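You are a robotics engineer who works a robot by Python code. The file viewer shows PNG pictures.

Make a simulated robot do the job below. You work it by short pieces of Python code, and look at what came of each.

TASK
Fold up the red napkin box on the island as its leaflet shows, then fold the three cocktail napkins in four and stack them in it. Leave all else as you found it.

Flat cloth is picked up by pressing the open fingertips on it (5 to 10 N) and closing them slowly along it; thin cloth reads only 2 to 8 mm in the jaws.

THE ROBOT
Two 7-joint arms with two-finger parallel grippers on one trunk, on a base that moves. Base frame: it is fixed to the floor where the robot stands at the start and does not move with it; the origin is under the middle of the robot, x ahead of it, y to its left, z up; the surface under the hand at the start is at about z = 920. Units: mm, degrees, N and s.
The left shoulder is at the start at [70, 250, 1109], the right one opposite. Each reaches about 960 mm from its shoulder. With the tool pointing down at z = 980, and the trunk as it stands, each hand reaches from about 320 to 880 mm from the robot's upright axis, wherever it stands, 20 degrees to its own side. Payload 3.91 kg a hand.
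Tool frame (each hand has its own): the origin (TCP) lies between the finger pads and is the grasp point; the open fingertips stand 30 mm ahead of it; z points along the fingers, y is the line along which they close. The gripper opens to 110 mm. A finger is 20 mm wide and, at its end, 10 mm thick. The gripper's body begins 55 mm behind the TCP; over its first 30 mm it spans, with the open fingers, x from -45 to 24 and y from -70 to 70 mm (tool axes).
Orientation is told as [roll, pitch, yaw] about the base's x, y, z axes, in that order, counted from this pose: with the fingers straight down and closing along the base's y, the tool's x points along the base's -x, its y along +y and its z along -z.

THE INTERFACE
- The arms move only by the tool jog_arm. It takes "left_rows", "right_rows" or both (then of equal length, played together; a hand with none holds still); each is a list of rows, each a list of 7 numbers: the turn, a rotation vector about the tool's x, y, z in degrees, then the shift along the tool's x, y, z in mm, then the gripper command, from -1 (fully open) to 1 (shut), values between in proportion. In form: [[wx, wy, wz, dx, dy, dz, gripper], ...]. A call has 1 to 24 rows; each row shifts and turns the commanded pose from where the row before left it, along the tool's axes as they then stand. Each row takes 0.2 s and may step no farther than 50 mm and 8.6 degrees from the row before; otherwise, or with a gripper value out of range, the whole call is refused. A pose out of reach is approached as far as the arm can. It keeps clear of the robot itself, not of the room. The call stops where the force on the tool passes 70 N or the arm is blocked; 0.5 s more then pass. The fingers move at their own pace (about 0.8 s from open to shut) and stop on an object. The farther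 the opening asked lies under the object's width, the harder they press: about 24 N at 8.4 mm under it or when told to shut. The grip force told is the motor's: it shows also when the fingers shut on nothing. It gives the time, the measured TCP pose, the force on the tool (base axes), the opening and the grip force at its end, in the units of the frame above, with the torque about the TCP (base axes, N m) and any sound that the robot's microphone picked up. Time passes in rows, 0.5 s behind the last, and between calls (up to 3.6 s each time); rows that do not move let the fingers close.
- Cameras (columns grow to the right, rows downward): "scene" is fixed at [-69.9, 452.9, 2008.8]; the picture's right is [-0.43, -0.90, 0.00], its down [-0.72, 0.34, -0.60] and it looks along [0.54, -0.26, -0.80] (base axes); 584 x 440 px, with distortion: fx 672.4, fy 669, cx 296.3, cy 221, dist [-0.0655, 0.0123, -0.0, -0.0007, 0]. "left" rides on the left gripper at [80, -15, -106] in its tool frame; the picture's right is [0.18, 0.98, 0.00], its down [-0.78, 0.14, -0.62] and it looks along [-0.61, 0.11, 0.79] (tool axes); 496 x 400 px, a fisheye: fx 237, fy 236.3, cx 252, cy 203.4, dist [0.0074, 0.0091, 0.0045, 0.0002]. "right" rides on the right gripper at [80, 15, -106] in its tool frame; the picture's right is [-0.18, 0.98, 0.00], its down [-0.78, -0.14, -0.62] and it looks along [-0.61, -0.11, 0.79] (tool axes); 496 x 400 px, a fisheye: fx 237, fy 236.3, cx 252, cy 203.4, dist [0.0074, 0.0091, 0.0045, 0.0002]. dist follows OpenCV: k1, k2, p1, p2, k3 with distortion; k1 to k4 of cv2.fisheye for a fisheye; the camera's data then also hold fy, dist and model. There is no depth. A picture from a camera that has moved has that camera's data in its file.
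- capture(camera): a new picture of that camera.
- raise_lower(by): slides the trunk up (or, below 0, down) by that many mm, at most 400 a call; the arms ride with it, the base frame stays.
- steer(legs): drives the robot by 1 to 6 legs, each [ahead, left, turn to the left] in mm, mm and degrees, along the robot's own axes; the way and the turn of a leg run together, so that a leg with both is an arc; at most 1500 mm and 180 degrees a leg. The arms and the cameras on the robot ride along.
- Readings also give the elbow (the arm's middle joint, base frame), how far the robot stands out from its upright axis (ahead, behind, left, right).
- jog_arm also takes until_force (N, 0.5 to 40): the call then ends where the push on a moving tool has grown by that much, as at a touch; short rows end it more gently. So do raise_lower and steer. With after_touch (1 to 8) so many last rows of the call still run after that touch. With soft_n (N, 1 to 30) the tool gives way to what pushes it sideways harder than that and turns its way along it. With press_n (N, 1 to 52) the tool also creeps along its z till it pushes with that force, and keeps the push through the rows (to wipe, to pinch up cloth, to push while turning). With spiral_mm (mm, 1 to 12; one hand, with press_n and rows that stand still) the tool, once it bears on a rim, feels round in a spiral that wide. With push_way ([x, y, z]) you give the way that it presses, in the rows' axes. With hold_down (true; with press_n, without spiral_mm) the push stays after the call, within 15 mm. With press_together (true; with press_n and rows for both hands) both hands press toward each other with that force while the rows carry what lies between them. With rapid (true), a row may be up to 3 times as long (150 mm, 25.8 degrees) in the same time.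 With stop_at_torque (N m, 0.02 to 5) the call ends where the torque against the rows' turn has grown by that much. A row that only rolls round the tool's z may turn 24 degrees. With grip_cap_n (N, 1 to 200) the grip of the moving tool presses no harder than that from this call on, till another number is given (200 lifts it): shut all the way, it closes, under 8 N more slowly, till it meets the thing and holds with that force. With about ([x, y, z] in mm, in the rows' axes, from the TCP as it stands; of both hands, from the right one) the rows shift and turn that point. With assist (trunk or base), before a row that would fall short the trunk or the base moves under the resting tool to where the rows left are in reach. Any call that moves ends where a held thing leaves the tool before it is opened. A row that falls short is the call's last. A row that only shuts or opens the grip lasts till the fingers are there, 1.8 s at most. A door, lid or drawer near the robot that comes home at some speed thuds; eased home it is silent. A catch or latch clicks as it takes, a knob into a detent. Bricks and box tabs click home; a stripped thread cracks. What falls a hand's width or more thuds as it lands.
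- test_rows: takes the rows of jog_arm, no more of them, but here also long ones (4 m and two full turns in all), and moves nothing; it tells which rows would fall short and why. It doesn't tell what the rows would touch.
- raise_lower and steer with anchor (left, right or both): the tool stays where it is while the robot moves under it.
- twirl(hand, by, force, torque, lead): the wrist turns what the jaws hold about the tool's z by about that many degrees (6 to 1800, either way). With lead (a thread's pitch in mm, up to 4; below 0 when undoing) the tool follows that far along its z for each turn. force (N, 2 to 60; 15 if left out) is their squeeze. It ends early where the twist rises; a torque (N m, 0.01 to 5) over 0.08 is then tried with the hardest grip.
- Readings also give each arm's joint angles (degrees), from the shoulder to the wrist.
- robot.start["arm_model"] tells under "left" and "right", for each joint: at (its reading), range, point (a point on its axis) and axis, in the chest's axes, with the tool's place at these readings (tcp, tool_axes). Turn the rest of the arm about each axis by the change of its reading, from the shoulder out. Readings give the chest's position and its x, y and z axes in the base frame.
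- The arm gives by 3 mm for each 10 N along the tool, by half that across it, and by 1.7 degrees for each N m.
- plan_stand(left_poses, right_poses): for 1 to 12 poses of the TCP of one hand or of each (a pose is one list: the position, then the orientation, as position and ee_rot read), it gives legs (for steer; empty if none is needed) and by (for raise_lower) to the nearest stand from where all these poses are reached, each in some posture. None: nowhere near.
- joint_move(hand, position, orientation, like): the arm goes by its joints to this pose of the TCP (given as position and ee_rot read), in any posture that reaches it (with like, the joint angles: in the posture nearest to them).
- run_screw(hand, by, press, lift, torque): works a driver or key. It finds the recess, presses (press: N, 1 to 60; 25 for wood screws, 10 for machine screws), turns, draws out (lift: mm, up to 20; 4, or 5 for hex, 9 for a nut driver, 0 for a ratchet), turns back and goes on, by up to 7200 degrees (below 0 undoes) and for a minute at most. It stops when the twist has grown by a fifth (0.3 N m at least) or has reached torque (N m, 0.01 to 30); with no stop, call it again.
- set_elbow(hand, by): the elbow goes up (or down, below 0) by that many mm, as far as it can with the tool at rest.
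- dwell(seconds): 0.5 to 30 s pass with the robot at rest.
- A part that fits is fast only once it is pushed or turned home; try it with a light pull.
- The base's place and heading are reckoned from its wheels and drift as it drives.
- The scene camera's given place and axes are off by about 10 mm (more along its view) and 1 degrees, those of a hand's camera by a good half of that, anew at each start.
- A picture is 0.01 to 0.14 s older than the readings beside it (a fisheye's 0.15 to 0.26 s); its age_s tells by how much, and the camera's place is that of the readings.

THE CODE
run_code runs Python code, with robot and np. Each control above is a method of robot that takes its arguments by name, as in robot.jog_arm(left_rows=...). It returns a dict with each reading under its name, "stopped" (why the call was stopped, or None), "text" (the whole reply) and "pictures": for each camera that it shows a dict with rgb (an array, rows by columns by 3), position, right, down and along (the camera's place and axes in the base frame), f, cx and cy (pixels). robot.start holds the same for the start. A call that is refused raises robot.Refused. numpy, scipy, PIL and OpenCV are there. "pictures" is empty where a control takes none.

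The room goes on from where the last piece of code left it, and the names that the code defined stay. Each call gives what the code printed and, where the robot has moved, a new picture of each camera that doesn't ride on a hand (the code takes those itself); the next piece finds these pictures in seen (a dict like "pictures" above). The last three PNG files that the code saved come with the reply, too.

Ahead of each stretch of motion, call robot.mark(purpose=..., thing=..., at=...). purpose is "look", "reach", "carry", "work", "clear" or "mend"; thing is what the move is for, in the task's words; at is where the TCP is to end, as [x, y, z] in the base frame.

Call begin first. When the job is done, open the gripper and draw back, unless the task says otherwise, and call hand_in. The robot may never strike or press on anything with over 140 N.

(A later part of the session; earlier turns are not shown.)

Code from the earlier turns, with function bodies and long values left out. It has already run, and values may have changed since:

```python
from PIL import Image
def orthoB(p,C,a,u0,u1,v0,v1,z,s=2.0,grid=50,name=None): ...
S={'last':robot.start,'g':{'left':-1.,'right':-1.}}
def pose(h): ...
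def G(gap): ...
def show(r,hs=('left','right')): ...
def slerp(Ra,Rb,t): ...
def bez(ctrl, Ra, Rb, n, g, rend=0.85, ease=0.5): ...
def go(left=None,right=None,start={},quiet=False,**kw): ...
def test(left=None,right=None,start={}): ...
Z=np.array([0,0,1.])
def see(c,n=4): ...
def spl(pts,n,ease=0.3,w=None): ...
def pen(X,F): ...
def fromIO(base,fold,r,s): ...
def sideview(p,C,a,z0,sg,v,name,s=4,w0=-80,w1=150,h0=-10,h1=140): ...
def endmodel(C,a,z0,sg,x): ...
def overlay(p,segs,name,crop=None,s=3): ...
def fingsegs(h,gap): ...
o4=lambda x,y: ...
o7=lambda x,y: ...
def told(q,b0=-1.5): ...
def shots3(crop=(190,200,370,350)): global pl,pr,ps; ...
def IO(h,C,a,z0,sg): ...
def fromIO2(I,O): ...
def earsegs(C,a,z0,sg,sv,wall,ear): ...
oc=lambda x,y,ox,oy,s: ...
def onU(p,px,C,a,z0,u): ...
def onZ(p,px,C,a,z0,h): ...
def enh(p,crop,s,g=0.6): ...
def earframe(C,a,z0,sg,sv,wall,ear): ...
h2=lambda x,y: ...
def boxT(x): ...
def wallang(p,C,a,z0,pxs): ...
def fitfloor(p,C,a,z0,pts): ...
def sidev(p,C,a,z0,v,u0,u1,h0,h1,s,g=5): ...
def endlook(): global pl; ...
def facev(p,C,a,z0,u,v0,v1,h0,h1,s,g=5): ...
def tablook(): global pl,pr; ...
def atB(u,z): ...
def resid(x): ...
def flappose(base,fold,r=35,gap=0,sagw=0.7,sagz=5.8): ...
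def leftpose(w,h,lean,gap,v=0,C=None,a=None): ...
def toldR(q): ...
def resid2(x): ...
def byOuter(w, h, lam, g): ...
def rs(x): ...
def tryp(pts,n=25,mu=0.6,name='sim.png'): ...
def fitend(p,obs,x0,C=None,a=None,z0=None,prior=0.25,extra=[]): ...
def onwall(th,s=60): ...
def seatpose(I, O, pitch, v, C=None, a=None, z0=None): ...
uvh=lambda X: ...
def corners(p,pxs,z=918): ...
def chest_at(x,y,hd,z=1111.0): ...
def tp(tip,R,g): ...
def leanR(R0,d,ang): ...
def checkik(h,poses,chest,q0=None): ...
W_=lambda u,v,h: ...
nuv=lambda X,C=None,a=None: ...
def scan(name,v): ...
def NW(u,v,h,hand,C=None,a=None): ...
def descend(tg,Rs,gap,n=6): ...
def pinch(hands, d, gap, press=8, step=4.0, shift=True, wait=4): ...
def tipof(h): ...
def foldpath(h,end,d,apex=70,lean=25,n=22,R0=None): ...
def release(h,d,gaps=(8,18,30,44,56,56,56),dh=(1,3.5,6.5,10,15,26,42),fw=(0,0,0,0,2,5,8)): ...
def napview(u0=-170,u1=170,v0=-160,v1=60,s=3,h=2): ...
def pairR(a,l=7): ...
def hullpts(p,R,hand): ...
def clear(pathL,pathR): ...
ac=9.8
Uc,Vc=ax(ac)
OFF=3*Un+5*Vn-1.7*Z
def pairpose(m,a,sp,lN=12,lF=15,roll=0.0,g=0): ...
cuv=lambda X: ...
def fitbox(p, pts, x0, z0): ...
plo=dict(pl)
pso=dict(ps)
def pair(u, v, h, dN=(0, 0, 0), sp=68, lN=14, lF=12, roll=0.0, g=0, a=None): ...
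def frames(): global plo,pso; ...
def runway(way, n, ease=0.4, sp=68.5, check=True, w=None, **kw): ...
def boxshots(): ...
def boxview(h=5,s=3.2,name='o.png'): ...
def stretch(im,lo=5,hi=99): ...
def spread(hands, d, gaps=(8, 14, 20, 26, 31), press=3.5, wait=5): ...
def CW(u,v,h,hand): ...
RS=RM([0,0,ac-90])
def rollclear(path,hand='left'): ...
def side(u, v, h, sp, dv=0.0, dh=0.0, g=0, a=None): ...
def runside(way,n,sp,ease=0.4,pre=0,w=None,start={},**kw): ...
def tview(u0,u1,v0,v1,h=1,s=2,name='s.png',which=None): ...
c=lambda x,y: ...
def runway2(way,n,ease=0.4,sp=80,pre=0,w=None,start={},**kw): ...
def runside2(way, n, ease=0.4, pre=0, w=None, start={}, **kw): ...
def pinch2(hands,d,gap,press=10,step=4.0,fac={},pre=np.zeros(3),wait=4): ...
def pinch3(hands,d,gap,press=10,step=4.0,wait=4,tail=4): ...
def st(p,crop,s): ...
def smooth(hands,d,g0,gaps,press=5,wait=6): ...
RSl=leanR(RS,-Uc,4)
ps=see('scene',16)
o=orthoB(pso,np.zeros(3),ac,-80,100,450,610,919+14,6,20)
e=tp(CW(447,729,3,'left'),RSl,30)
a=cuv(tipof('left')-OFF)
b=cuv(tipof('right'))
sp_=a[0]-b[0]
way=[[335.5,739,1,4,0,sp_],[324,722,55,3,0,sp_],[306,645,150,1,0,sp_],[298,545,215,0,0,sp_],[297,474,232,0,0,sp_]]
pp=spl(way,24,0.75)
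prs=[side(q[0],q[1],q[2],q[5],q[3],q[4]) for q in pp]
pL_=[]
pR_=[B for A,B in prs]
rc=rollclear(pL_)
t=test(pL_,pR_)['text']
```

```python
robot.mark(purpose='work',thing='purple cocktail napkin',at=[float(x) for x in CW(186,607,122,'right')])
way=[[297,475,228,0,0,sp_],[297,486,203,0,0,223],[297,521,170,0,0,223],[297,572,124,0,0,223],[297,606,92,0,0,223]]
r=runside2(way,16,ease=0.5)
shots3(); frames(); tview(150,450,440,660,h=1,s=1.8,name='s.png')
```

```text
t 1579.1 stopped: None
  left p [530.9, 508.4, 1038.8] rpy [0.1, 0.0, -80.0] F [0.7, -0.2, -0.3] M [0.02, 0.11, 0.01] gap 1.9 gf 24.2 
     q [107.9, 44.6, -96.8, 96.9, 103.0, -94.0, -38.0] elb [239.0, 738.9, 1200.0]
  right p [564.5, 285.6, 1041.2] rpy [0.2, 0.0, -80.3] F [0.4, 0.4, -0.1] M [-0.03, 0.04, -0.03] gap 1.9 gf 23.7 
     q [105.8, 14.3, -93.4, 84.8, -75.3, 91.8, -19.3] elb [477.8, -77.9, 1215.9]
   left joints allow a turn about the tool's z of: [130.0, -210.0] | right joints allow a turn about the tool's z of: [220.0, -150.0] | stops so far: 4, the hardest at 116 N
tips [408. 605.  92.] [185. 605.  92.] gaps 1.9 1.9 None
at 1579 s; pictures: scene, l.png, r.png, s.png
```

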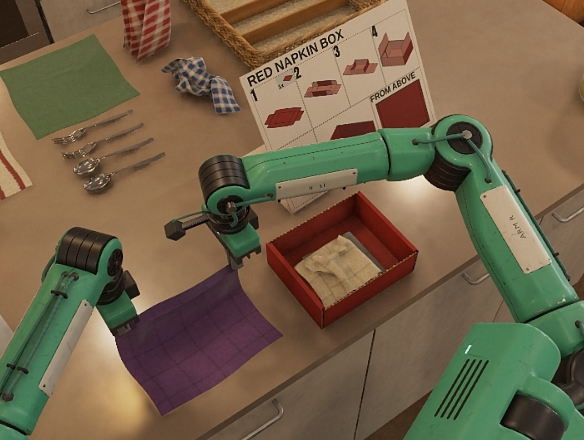

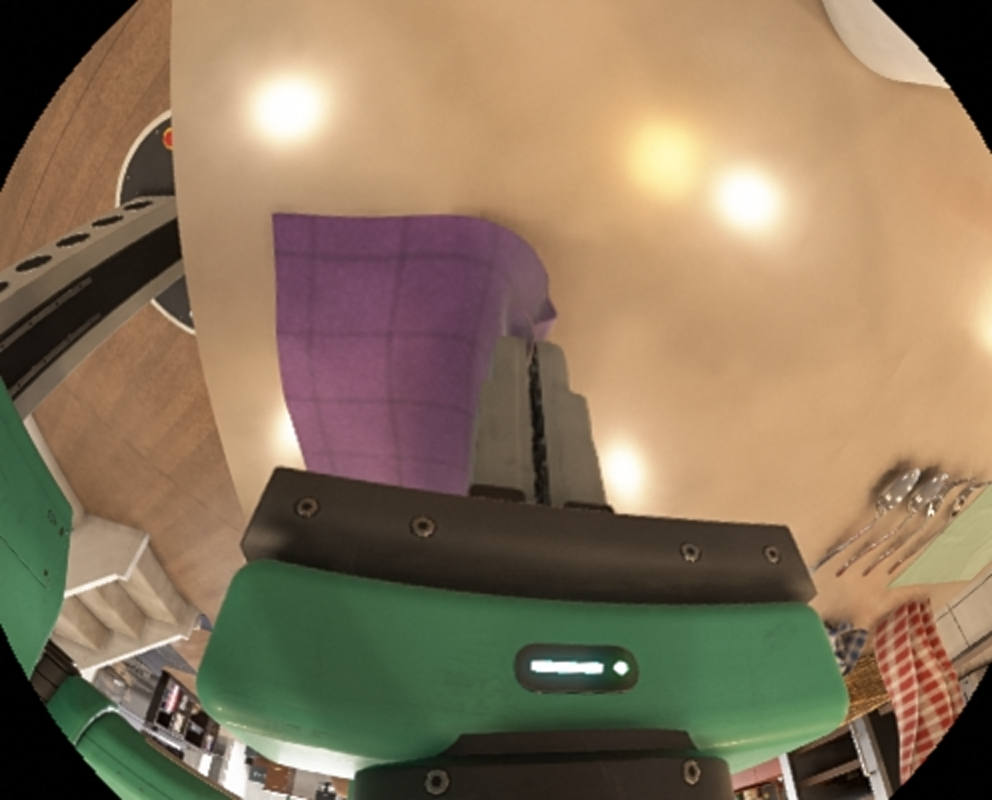

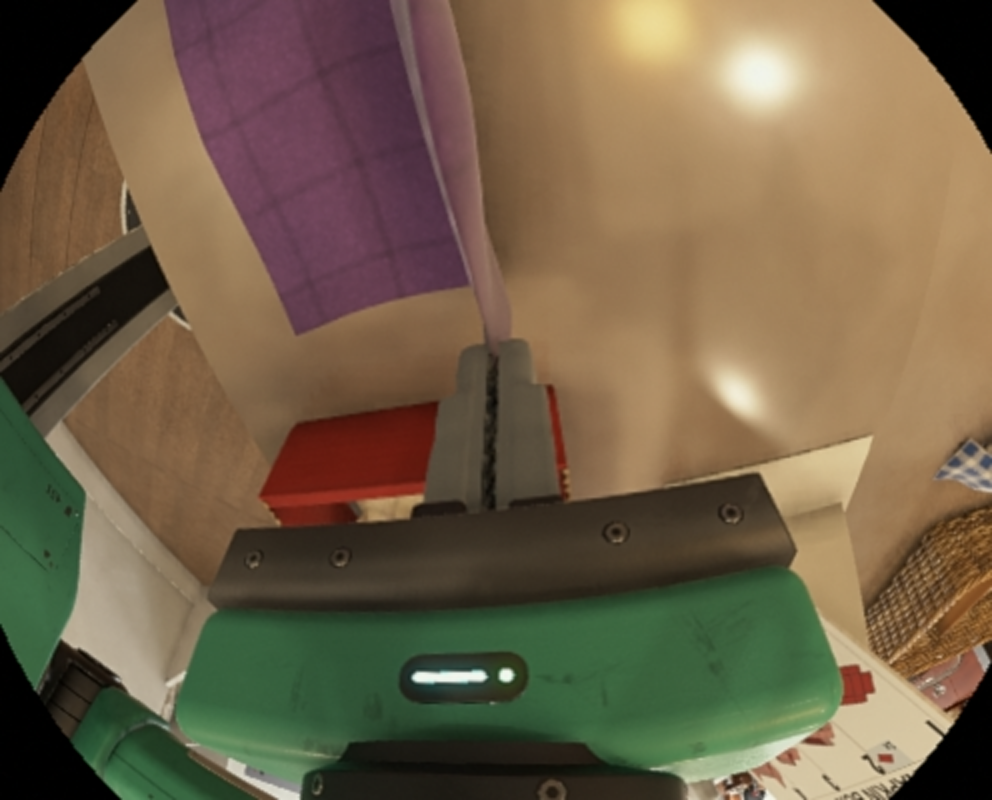

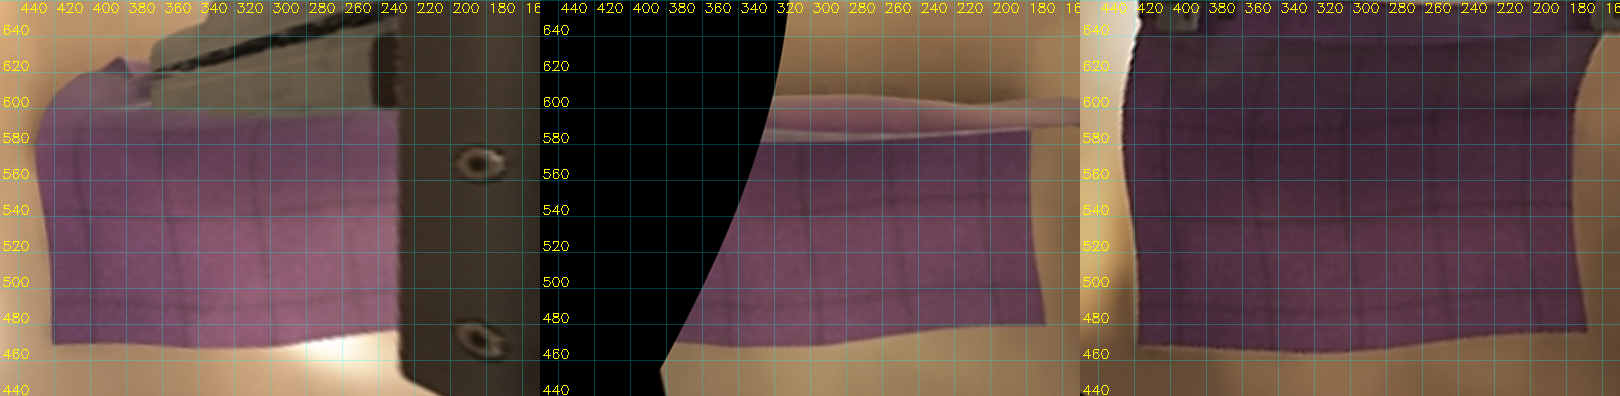

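```python
way=[[296.5,605,92,0,0,223],[296,584,84,-2,0,222.5],[295.5,550,62,-4,0,222],[295,520,30,-6,0,222],[295,509,14,-6,0,222],[295,511,5,-6,0,222]]
robot.mark(purpose='work',thing='purple cocktail napkin',at=[float(x) for x in CW(184,514,35,'right')])
r=runside2(way,15,ease=0.5)
shots3(); frames(); tview(140,450,440,660,h=2,s=1.8,name='s.png')
```

```text
t 1582.7 stopped: None
  left p [436.0, 490.6, 952.7] rpy [0.0, -0.1, -80.5] F [0.7, -0.5, -0.2] M [0.03, 0.09, 0.01] gap 1.9 gf 24.2 
     q [103.5, 53.2, -100.9, 117.7, 96.9, -86.1, -27.1] elb [196.0, 774.1, 1167.0]
  right p [476.3, 268.4, 954.0] rpy [-0.2, 0.2, -80.3] F [0.4, 0.3, 0.2] M [-0.01, 0.05, -0.03] gap 1.9 gf 23.8 
     q [100.6, 18.1, -96.7, 103.9, -81.0, 84.0, -4.8] elb [485.1, -103.1, 1180.0]
   left joints allow a turn about the tool's z of: [140.0, -200.0] | right joints allow a turn about the tool's z of: [180.0, -160.0] | stops so far: 4, the hardest at 116 N
tips [406. 508.   5.] [184. 515.   5.] gaps 1.9 1.9 None
at 1583 s; pictures: scene, l.png, r.png, s.png
```

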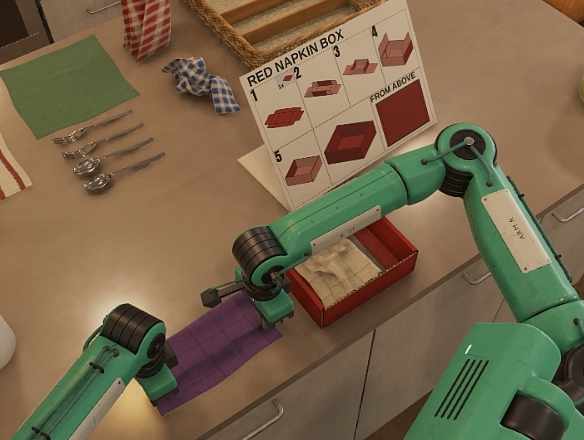

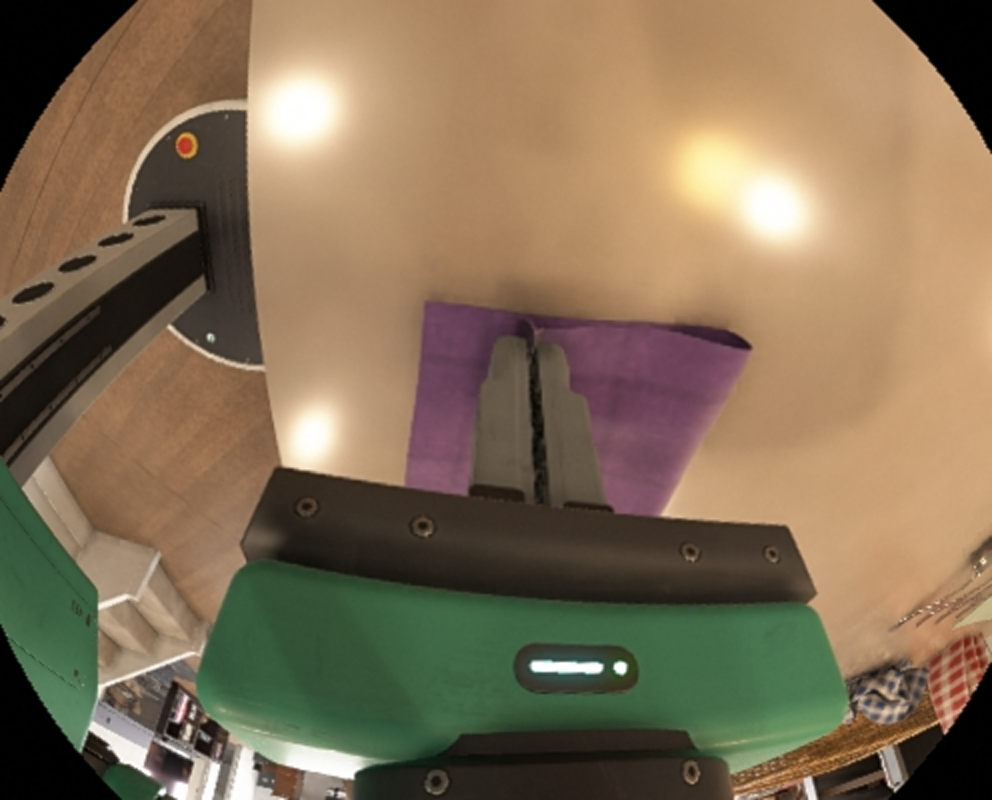

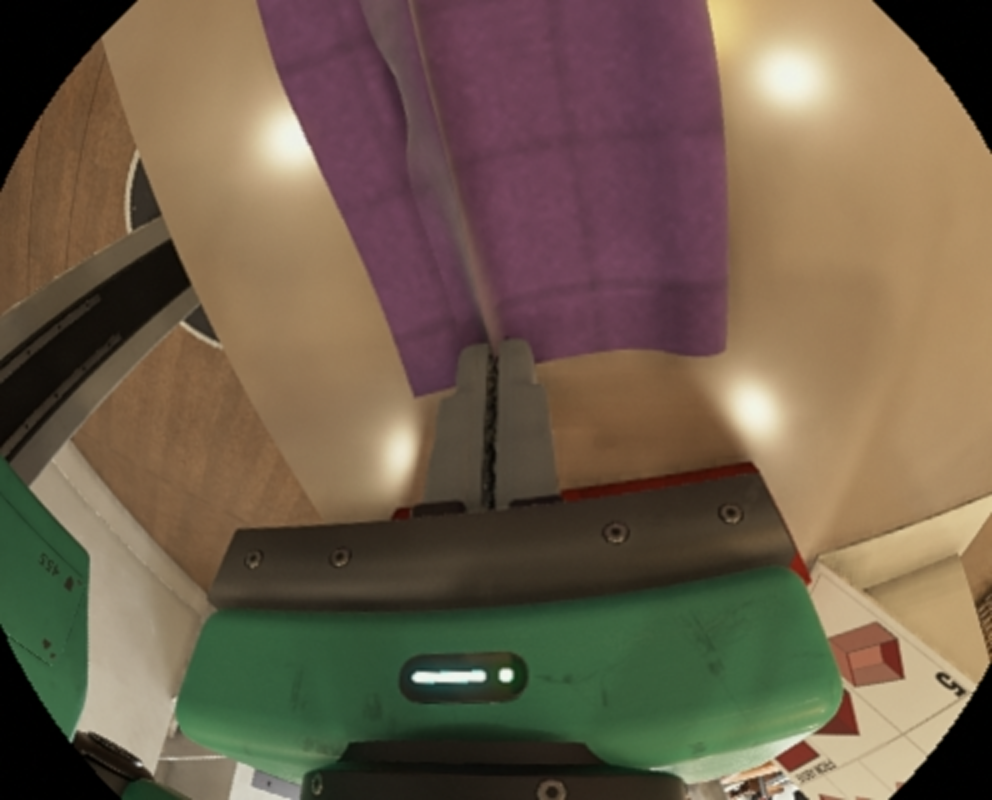

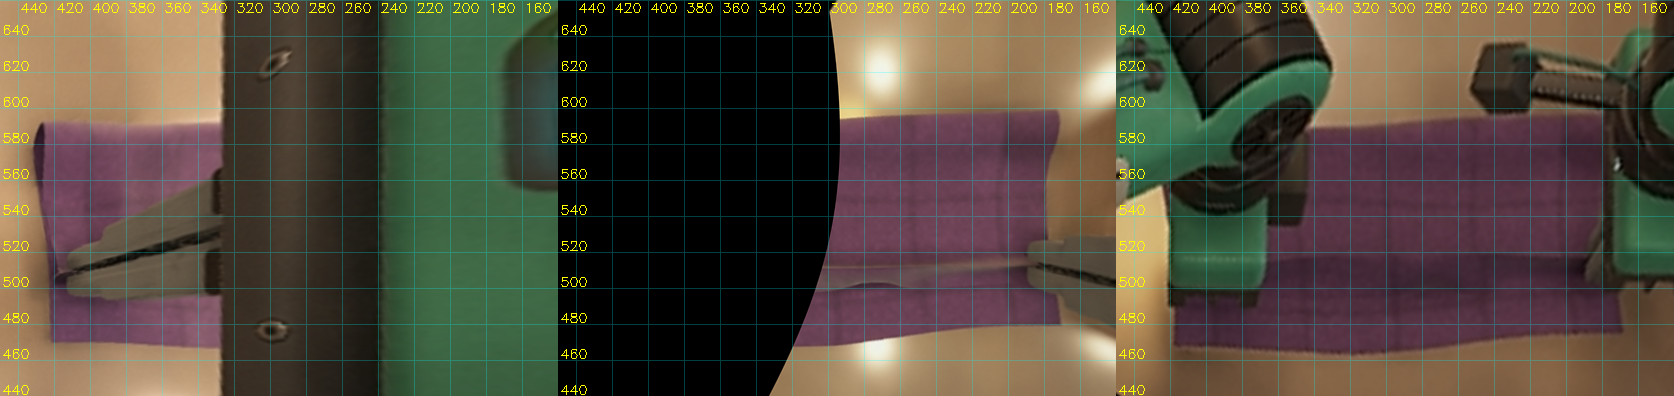

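```python
r=spread(['left','right'],-Vc,gaps=(8,13,18,23,28,31),press=5,wait=4)
pL0,_=pose('left'); pR0,_=pose('right')
lN,lF,spc=2.5,12.5,86
tL,tR=pair(389,524,36,sp=spc,lN=lN,lF=lF,g=44)
upL=[(pL0+Z*d,RS,G(32)) for d in (10,26)]; upR=[(pR0+Z*d,RS,G(32)) for d in (10,26)]
pathL=upL+bez([pL0+Z*26,pL0+Z*48-Vc*18,tL[0]+Z*14-Vc*18,tL[0]],RS,tL[1],12,G(44),rend=0.92,ease=0.4); pathL+=[pathL[-1]]*5
pathR=upR+bez([pR0+Z*26,pR0+Z*55+Uc*20+Vc*60,tR[0]+Z*25-Uc*60+Vc*45,tR[0]],RS,tR[1],17,G(44),rend=0.68,ease=0.5)
c_=clear(pathL,pathR); print(c_); t=test(pathL,pathR)['text']
if min(c_)>=9 and 'every row is in reach' in t:
    robot.mark(purpose='reach',thing='purple cocktail napkin',at=[float(x) for x in tR[0]-Z*30])
    go(pathL,pathR,quiet=True); pl=see('left',10);pr=see('right',10);ps=see('scene',6); frames()
    print(np.round(cuv(tipof('left')-OFF)),np.round(cuv(tipof('right'))))
    tview(330,450,450,620,h=2,s=4,name='s.png',which=(plo,pr))
    Image.fromarray(enh(pl,(20,85,340,250),4,0.8)).save('l.png'); Image.fromarray(enh(pr,(180,115,480,255),4,0.8)).save('r.png')
```

```text
t 1585.0 stopped: None
  left p [422.6, 487.8, 949.8] rpy [0.1, 0.0, -80.4] F [2.0, 0.0, 4.6] M [0.06, 0.12, 0.0] gap 30.7 gf 0.1 
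     q [103.2, 54.2, -100.8, 120.2, 96.3, -86.0, -25.4] elb [190.0, 776.8, 1163.9]
  right p [461.5, 266.2, 951.2] rpy [-0.1, 0.0, -80.3] F [1.8, 0.7, 4.4] M [0.07, 0.07, -0.02] gap 30.2 gf 0.1 
     q [100.5, 18.1, -96.8, 106.3, -81.4, 83.8, -2.5] elb [485.0, -103.2, 1179.0]
   left joints allow a turn about the tool's z of: [140.0, -200.0] | right joints allow a turn about the tool's z of: [210.0, -170.0] | stops so far: 4, the hardest at 116 N
[75, 75, 73, 76, 84, 79, 71, 64, 56, 46, 37, 39, 43, 36, 30, 28, 23, 19, 14]
every row is in reach
[389. 480.  34.] [390. 566.  33.]
at 1589 s; pictures: scene, s.png, l.png, r.png
```

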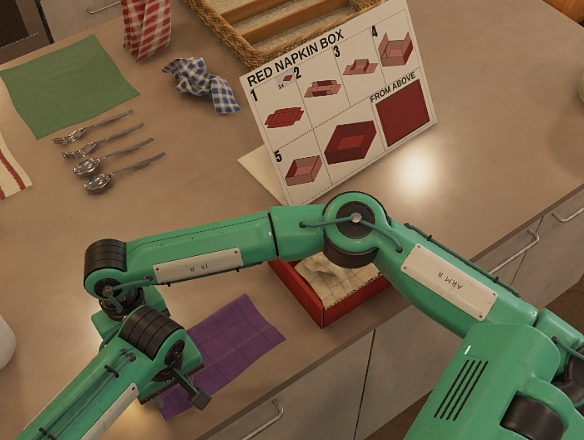

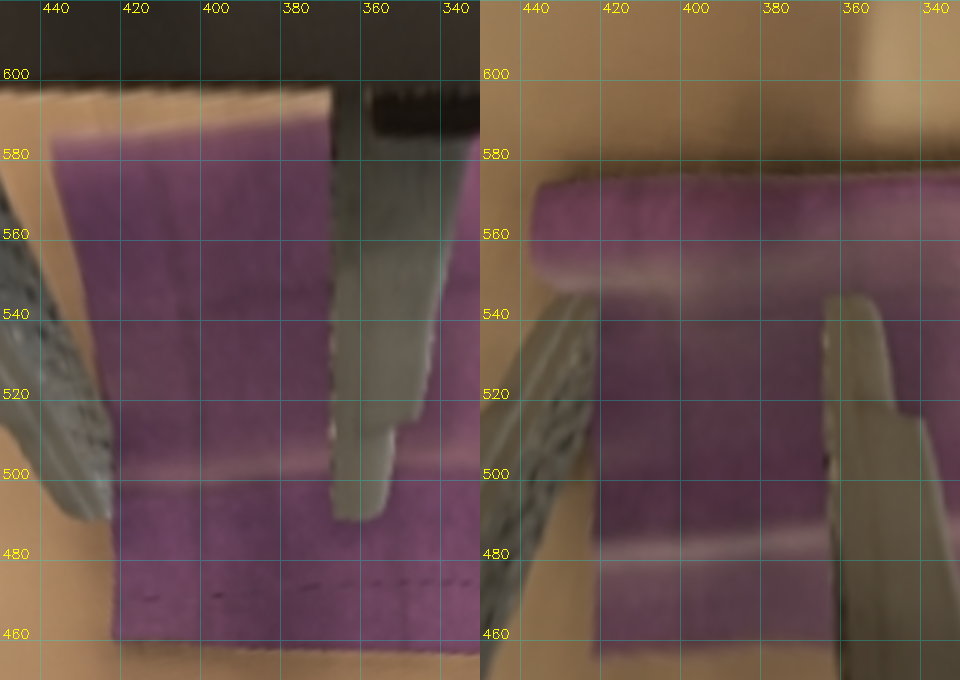

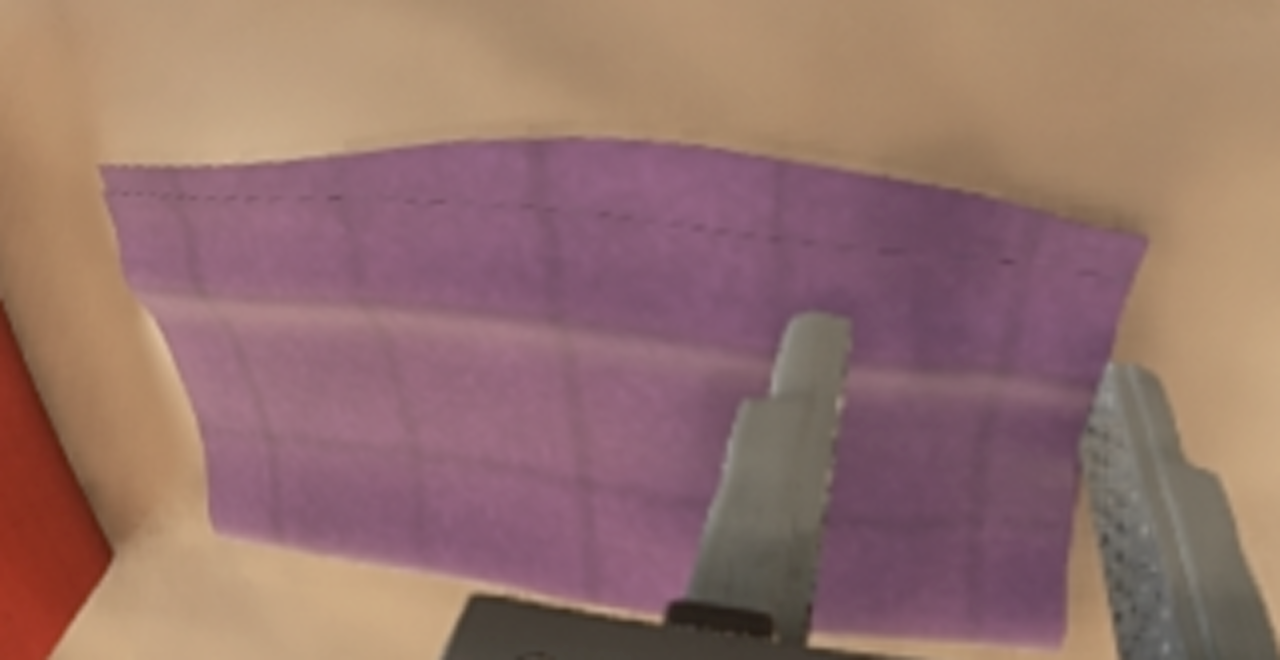

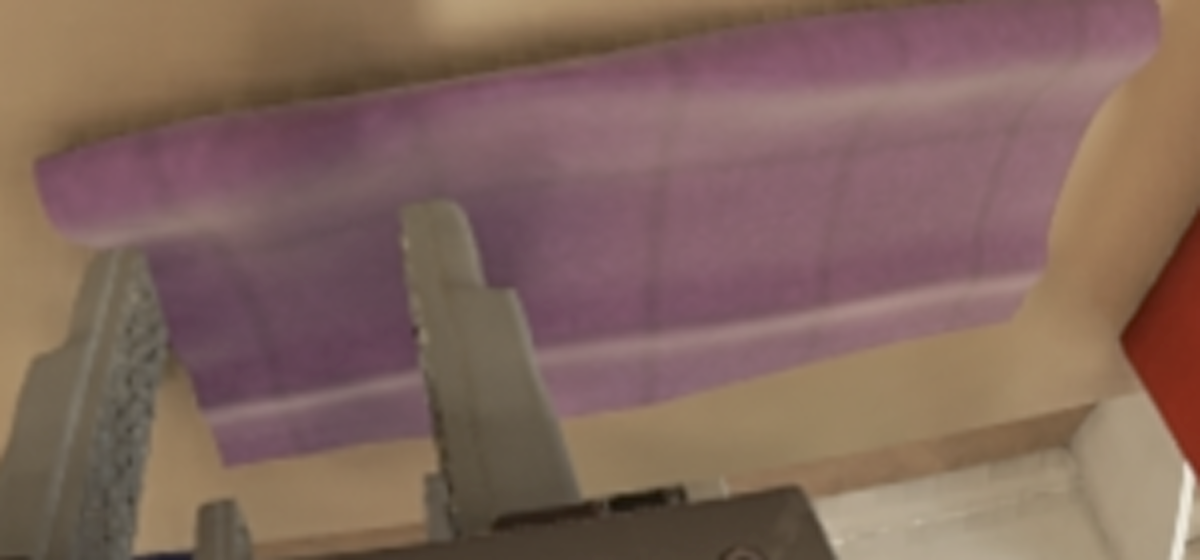

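```python
spc=87
tL,tR=pair(390.5,519.5,7,dN=(-5,0,0),sp=spc,lN=lN,lF=lF,g=46)
descend({'left':tL[0]+30*tL[1][:,2],'right':tR[0]+30*tR[1][:,2]},{'left':tL[1],'right':tR[1]},46,n=4)
r=pinch3(['left','right'],-Uc,46,10)
a=cuv(tipof('left')-OFF); b=cuv(tipof('right')); print(np.round(a,1),np.round(b,1))
pl=see('left',8);pr=see('right',8);ps=see('scene',8);frames()
Image.fromarray(enh(pl,(190,125,335,235),8,0.8)).save('l.png'); Image.fromarray(enh(pr,(185,130,315,235),8,0.8)).save('r.png')
```

```text
t 1594.4 stopped: None
  left p [409.9, 446.0, 949.8] rpy [0.3, -2.8, 9.8] F [0.3, 3.0, 12.3] M [0.12, 0.13, 0.01] gap 8.6 gf 20.3 
     q [106.1, 49.5, -103.8, 124.4, 94.9, -82.6, 73.3] elb [215.0, 760.1, 1184.0]
  right p [495.9, 463.2, 952.0] rpy [-0.6, -12.4, -169.9] F [-0.3, 1.7, 7.9] M [0.09, 0.06, -0.02] gap 4.5 gf 2.5 
     q [99.9, -12.8, -101.3, 58.4, -62.9, 87.5, 68.5] elb [448.0, 107.0, 1173.8]
   left joints allow a turn about the tool's z of: [170.0, -100.0] | right joints allow a turn about the tool's z of: [110.0, -170.0] | stops so far: 4, the hardest at 116 N
[367.  476.2   2.5] [372.3 561.1   3.7]
at 1594 s; pictures: scene, l.png, r.png
```

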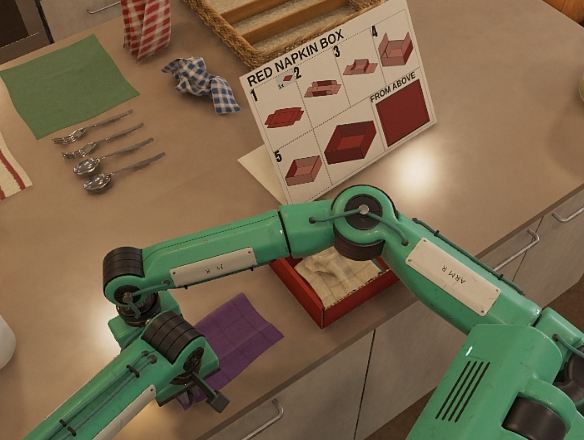

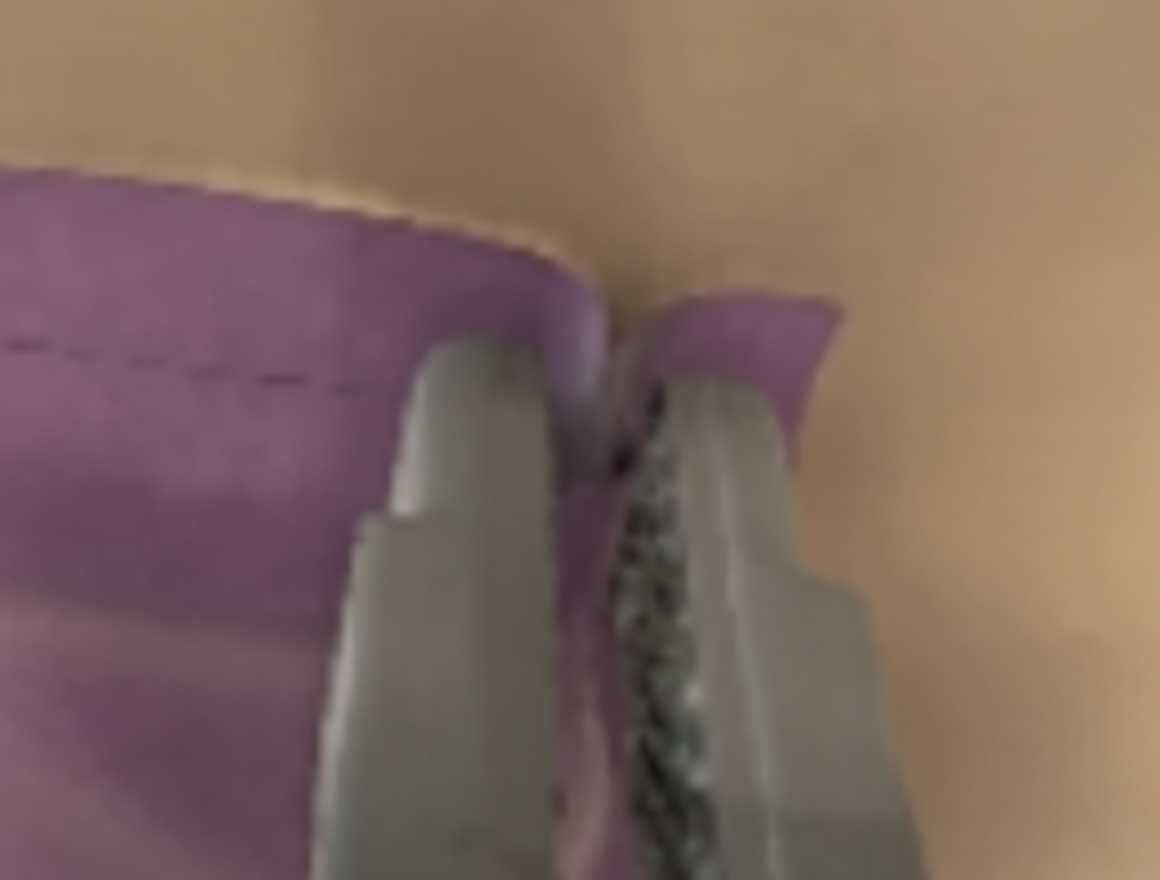

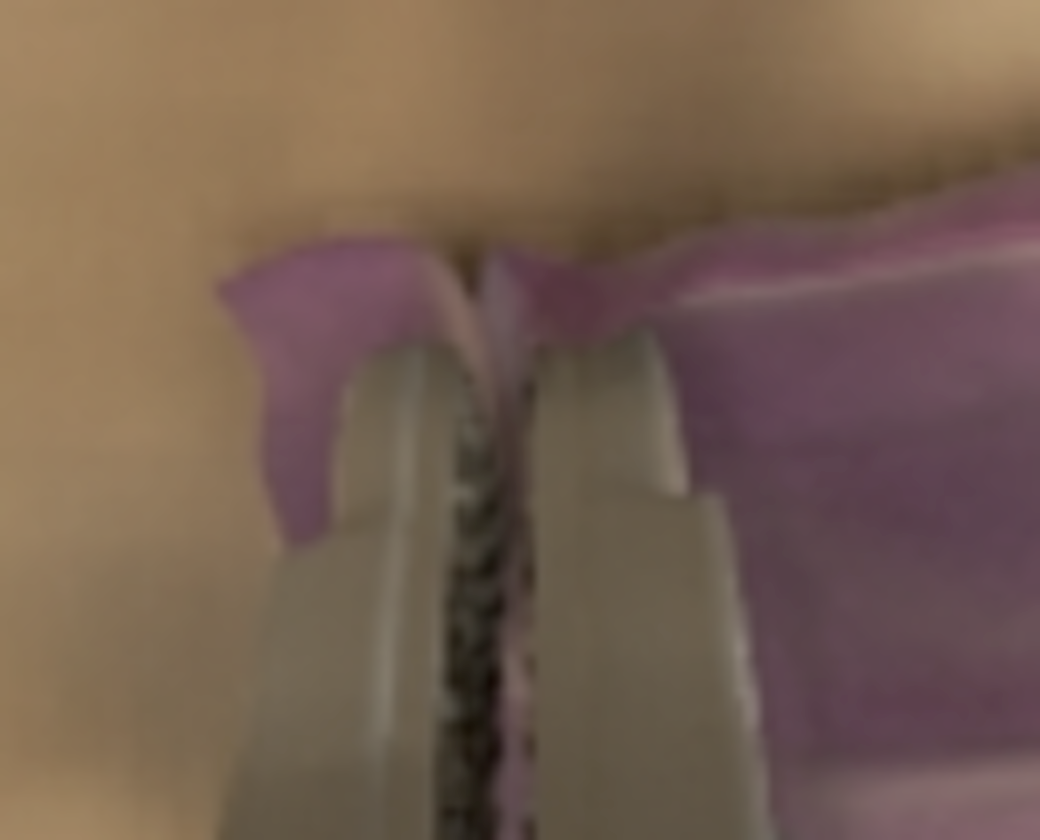

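```python
robot.mark(purpose='mend',thing='purple cocktail napkin',at=[float(x) for x in CW(362,476,32,'left')])
r=spread(['left'],Uc,gaps=(15,21,27,33,39,45),press=5,wait=1)
p,R=pose('left'); go([(p+Z*4,R,G(45)),(p+Z*9-Uc*1.5,R,G(46))])
print(np.round(cuv(tipof('left')-OFF),1),np.round(cuv(tipof('right')),1))
pl=see('left',10);pr=see('right',8);frames()
Image.fromarray(enh(pl,(190,125,335,235),8,0.8)).save('l.png'); Image.fromarray(enh(pr,(185,130,315,235),8,0.8)).save('r.png')
Image.fromarray(orthoB(plo,np.zeros(3),ac,330,440,445,545,921,8,10)).save('o.png')
```

```text
t 1596.2 stopped: None
  left p [406.9, 462.8, 950.1] rpy [-0.1, -2.8, 9.8] F [1.7, -1.6, 3.7] M [0.08, 0.05, 0.0] gap 44.5 gf 0.1 
     q [106.0, 52.5, -103.7, 124.9, 94.7, -82.8, 70.9] elb [196.9, 771.0, 1179.0]
  right p [496.0, 463.0, 952.0] rpy [-0.5, -12.5, -169.9] F [-0.5, 1.0, 9.1] M [0.08, 0.08, -0.03] gap 4.6 gf 2.9 
     q [99.9, -12.9, -101.3, 58.4, -62.8, 87.6, 68.6] elb [447.0, 107.0, 1174.8]
   left joints allow a turn about the tool's z of: [170.0, -100.0] | stops so far: 4, the hardest at 116 N
t 1597.7 stopped: None
  left p [408.0, 462.3, 956.3] rpy [-0.1, -2.7, 9.8] F [0.4, -0.2, -0.3] M [0.01, 0.05, 0.01] gap 44.8 gf 0.0 
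     q [106.5, 52.3, -103.1, 124.6, 95.5, -83.5, 70.8] elb [197.8, 769.9, 1181.0]
  right p [496.1, 463.0, 952.0] rpy [-0.5, -12.5, -169.9] F [-1.0, 0.9, 9.2] M [0.06, 0.07, -0.02] gap 4.5 gf 1.9 
     q [100.0, -12.9, -101.3, 58.4, -62.8, 87.6, 68.6] elb [447.0, 107.0, 1174.8]
   left joints allow a turn about the tool's z of: [170.0, -100.0] | stops so far: 4, the hardest at 116 N
[383.2 477.1   9. ] [372.  561.2   3.7]
at 1598 s; pictures: scene, l.png, r.png, o.png
```

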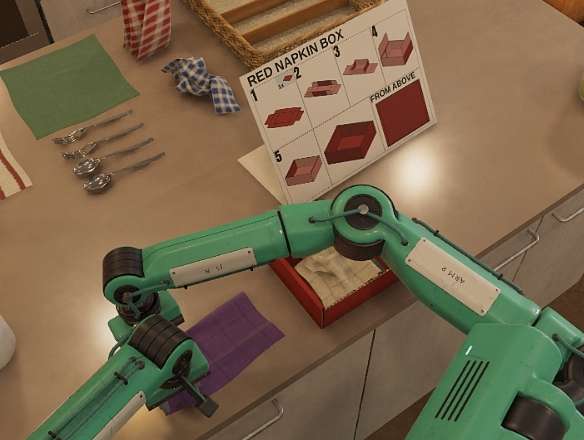

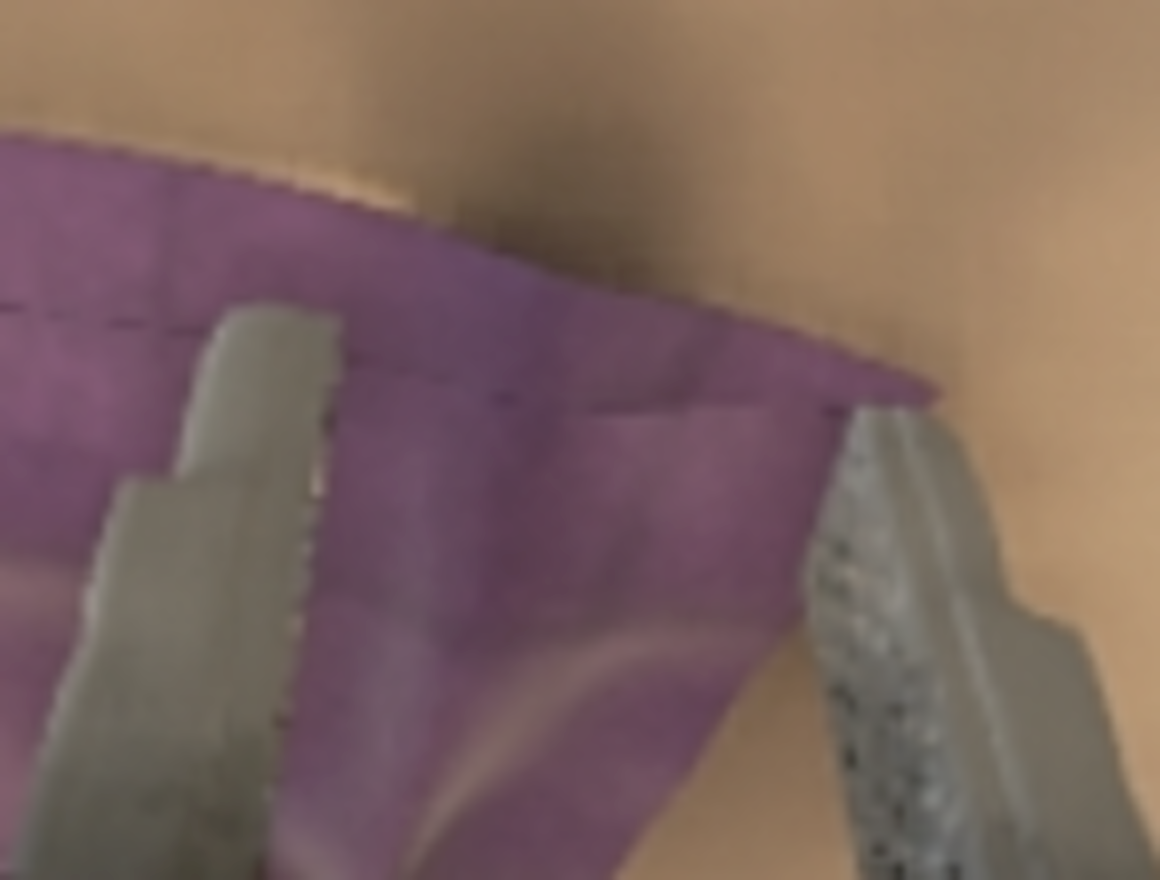

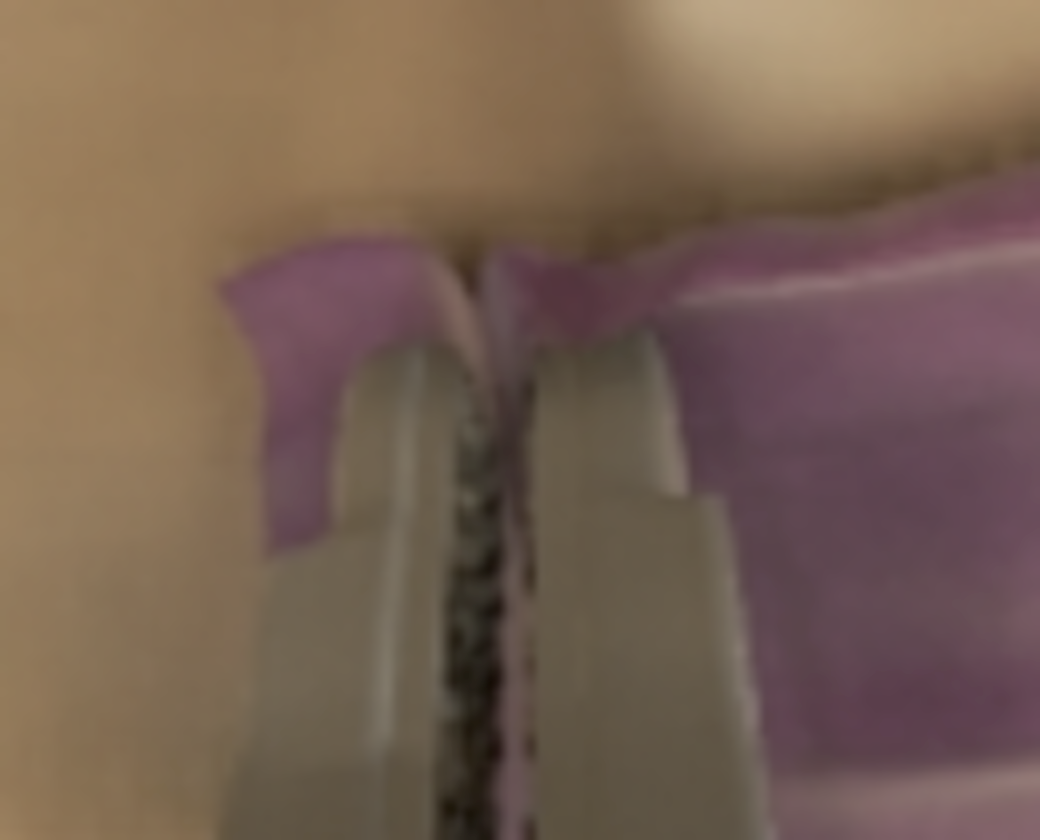

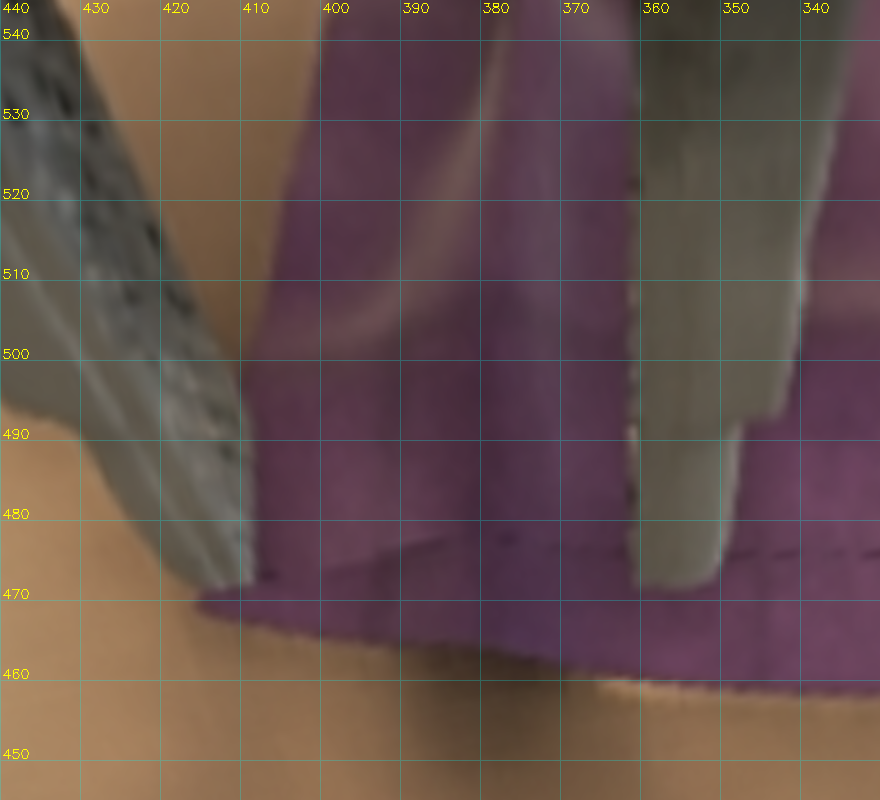

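```python
p,R=pose('left'); go([(p-Uc*4.5+Vc*0.5-Z*2,R,G(45))],quiet=True)
p,R=pose('left'); rows=[[0,0,0,0,0,0,G(45)]]*4; g0=45
for g in [41,37,33,29,25,21,17,13,9,0]:
    s=R.T@(-Uc*(g0-max(g,3))/2); g0=max(g,3); rows.append([0,0,0,*[float(x) for x in s],G(g)])
rows+=[[0,0,0,0,0,0,1.0]]*4
rr=[[0,0,0,0,0,0,1.0]]*9+[[0,0,0,0,0,0,G(10)]]*4+[[0,0,0,0,0,0,1.0]]*5
r=robot.jog_arm(left_rows=rows,right_rows=rr,press_n=10); S['last']=r; S['g']['left']=1.0; show(r)
a=cuv(tipof('left')-OFF); b=cuv(tipof('right')); print(np.round(a,1),np.round(b,1))
pl=see('left',8);pr=see('right',8);frames()
Image.fromarray(enh(pl,(190,125,335,235),8,0.8)).save('l.png'); Image.fromarray(enh(pr,(185,130,315,235),8,0.8)).save('r.png')
```

```text
t 1602.1 stopped: None
  left p [413.2, 437.7, 949.8] rpy [0.0, -2.6, 9.9] F [1.2, 2.4, 9.0] M [0.11, 0.07, 0.01] gap 3.4 gf 9.3 
     q [105.0, 48.4, -102.5, 123.9, 94.9, -82.9, 74.1] elb [222.0, 756.0, 1180.1]
  right p [495.9, 463.0, 952.0] rpy [-0.2, -12.2, -170.0] F [0.0, 0.9, 10.8] M [0.09, 0.11, -0.02] gap 2.9 gf 24.7 
     q [100.0, -13.0, -101.5, 58.3, -63.0, 87.7, 68.7] elb [447.0, 108.1, 1175.0]
   left joints allow a turn about the tool's z of: [160.0, -100.0] | right joints allow a turn about the tool's z of: [110.0, -170.0] | stops so far: 4, the hardest at 116 N
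[358.1 478.    2.5] [371.9 561.1   3.7]
at 1602 s; pictures: scene, l.png, r.png
```

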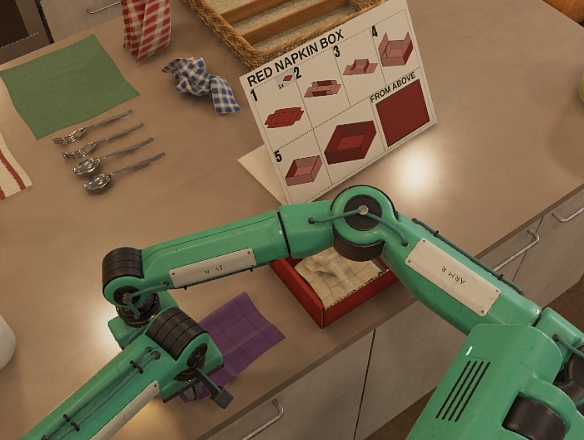

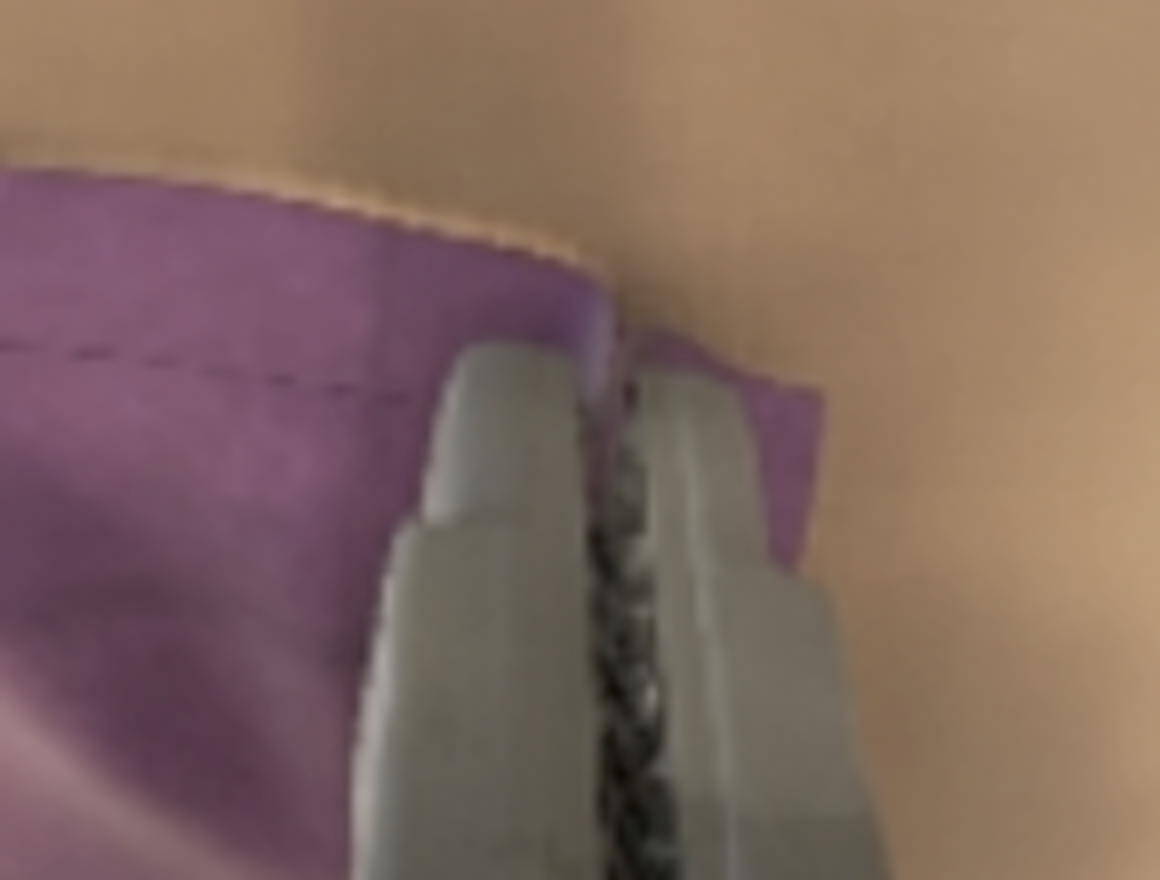

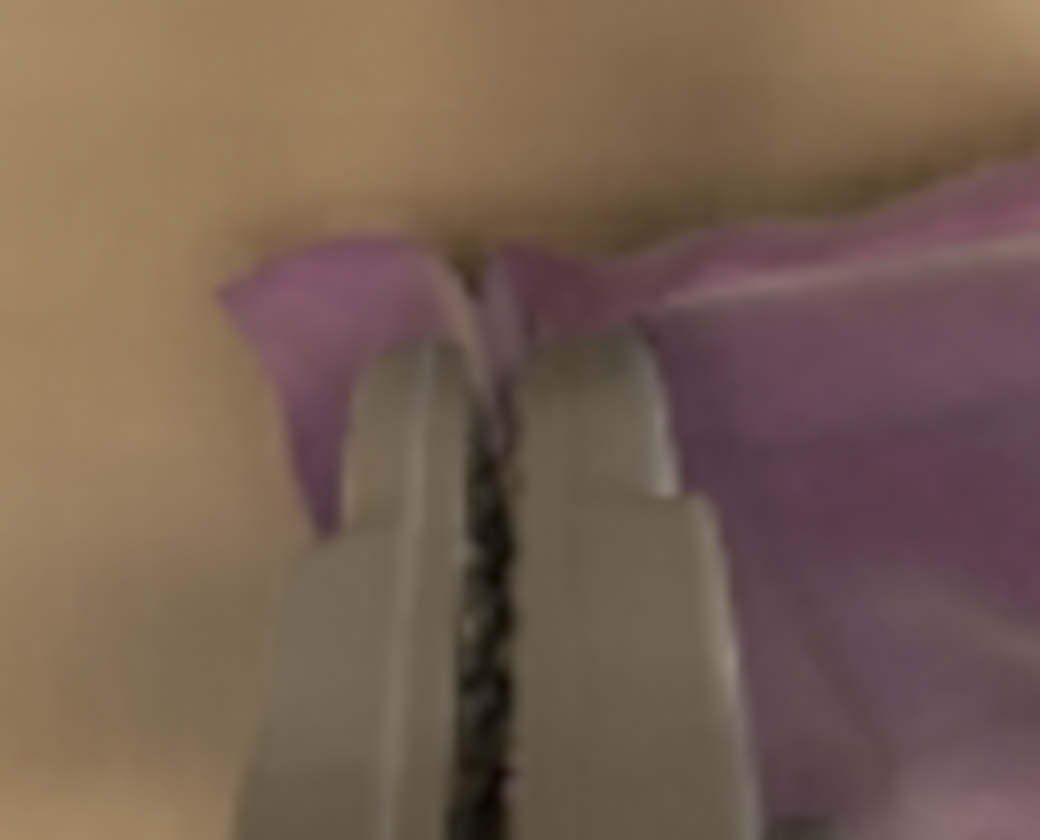

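```python
Lq=[2.5,12.5,0]
way=[[365,519.6,3,-14,-1]+Lq,[364,520,30,-12,-4]+Lq,[357,522,65,-9,-6]+Lq]
robot.mark(purpose='carry',thing='purple cocktail napkin',at=[float(x) for x in CW(168,578,258,'right')])
r=runway2(way,6,ease=0.6,sp=85.5)
pl=see('left',8);pr=see('right',8);ps=see('scene',8);frames()
Image.fromarray(enh(pl,(150,95,335,235),6,0.8)).save('l.png'); Image.fromarray(enh(pr,(185,100,370,240),6,0.8)).save('r.png')
Image.fromarray(enh(ps,(125,320,235,425),9,0.7)).save('s.png')
```

```text
t 1604.4 stopped: None
  left p [415.3, 432.6, 1004.6] rpy [-0.1, -2.5, 9.9] F [1.7, 0.1, -0.2] M [0.04, 0.05, 0.01] gap 3.4 gf 9.3 
     q [109.1, 47.6, -98.0, 122.3, 101.5, -87.6, 73.5] elb [220.0, 751.0, 1202.1]
  right p [500.9, 453.2, 1011.2] rpy [0.3, -12.6, -170.6] F [-0.7, -0.4, -0.2] M [-0.01, 0.07, -0.02] gap 2.7 gf 24.5 
     q [104.5, -11.8, -98.5, 57.9, -60.4, 92.7, 69.0] elb [443.9, 99.0, 1206.0]
   left joints allow a turn about the tool's z of: [170.0, -100.0] | right joints allow a turn about the tool's z of: [110.0, -170.0] | stops so far: 4, the hardest at 116 N
tips [353. 479.  57.] [361. 564.  63.] 13
at 1604 s; pictures: scene, l.png, r.png, s.png
```

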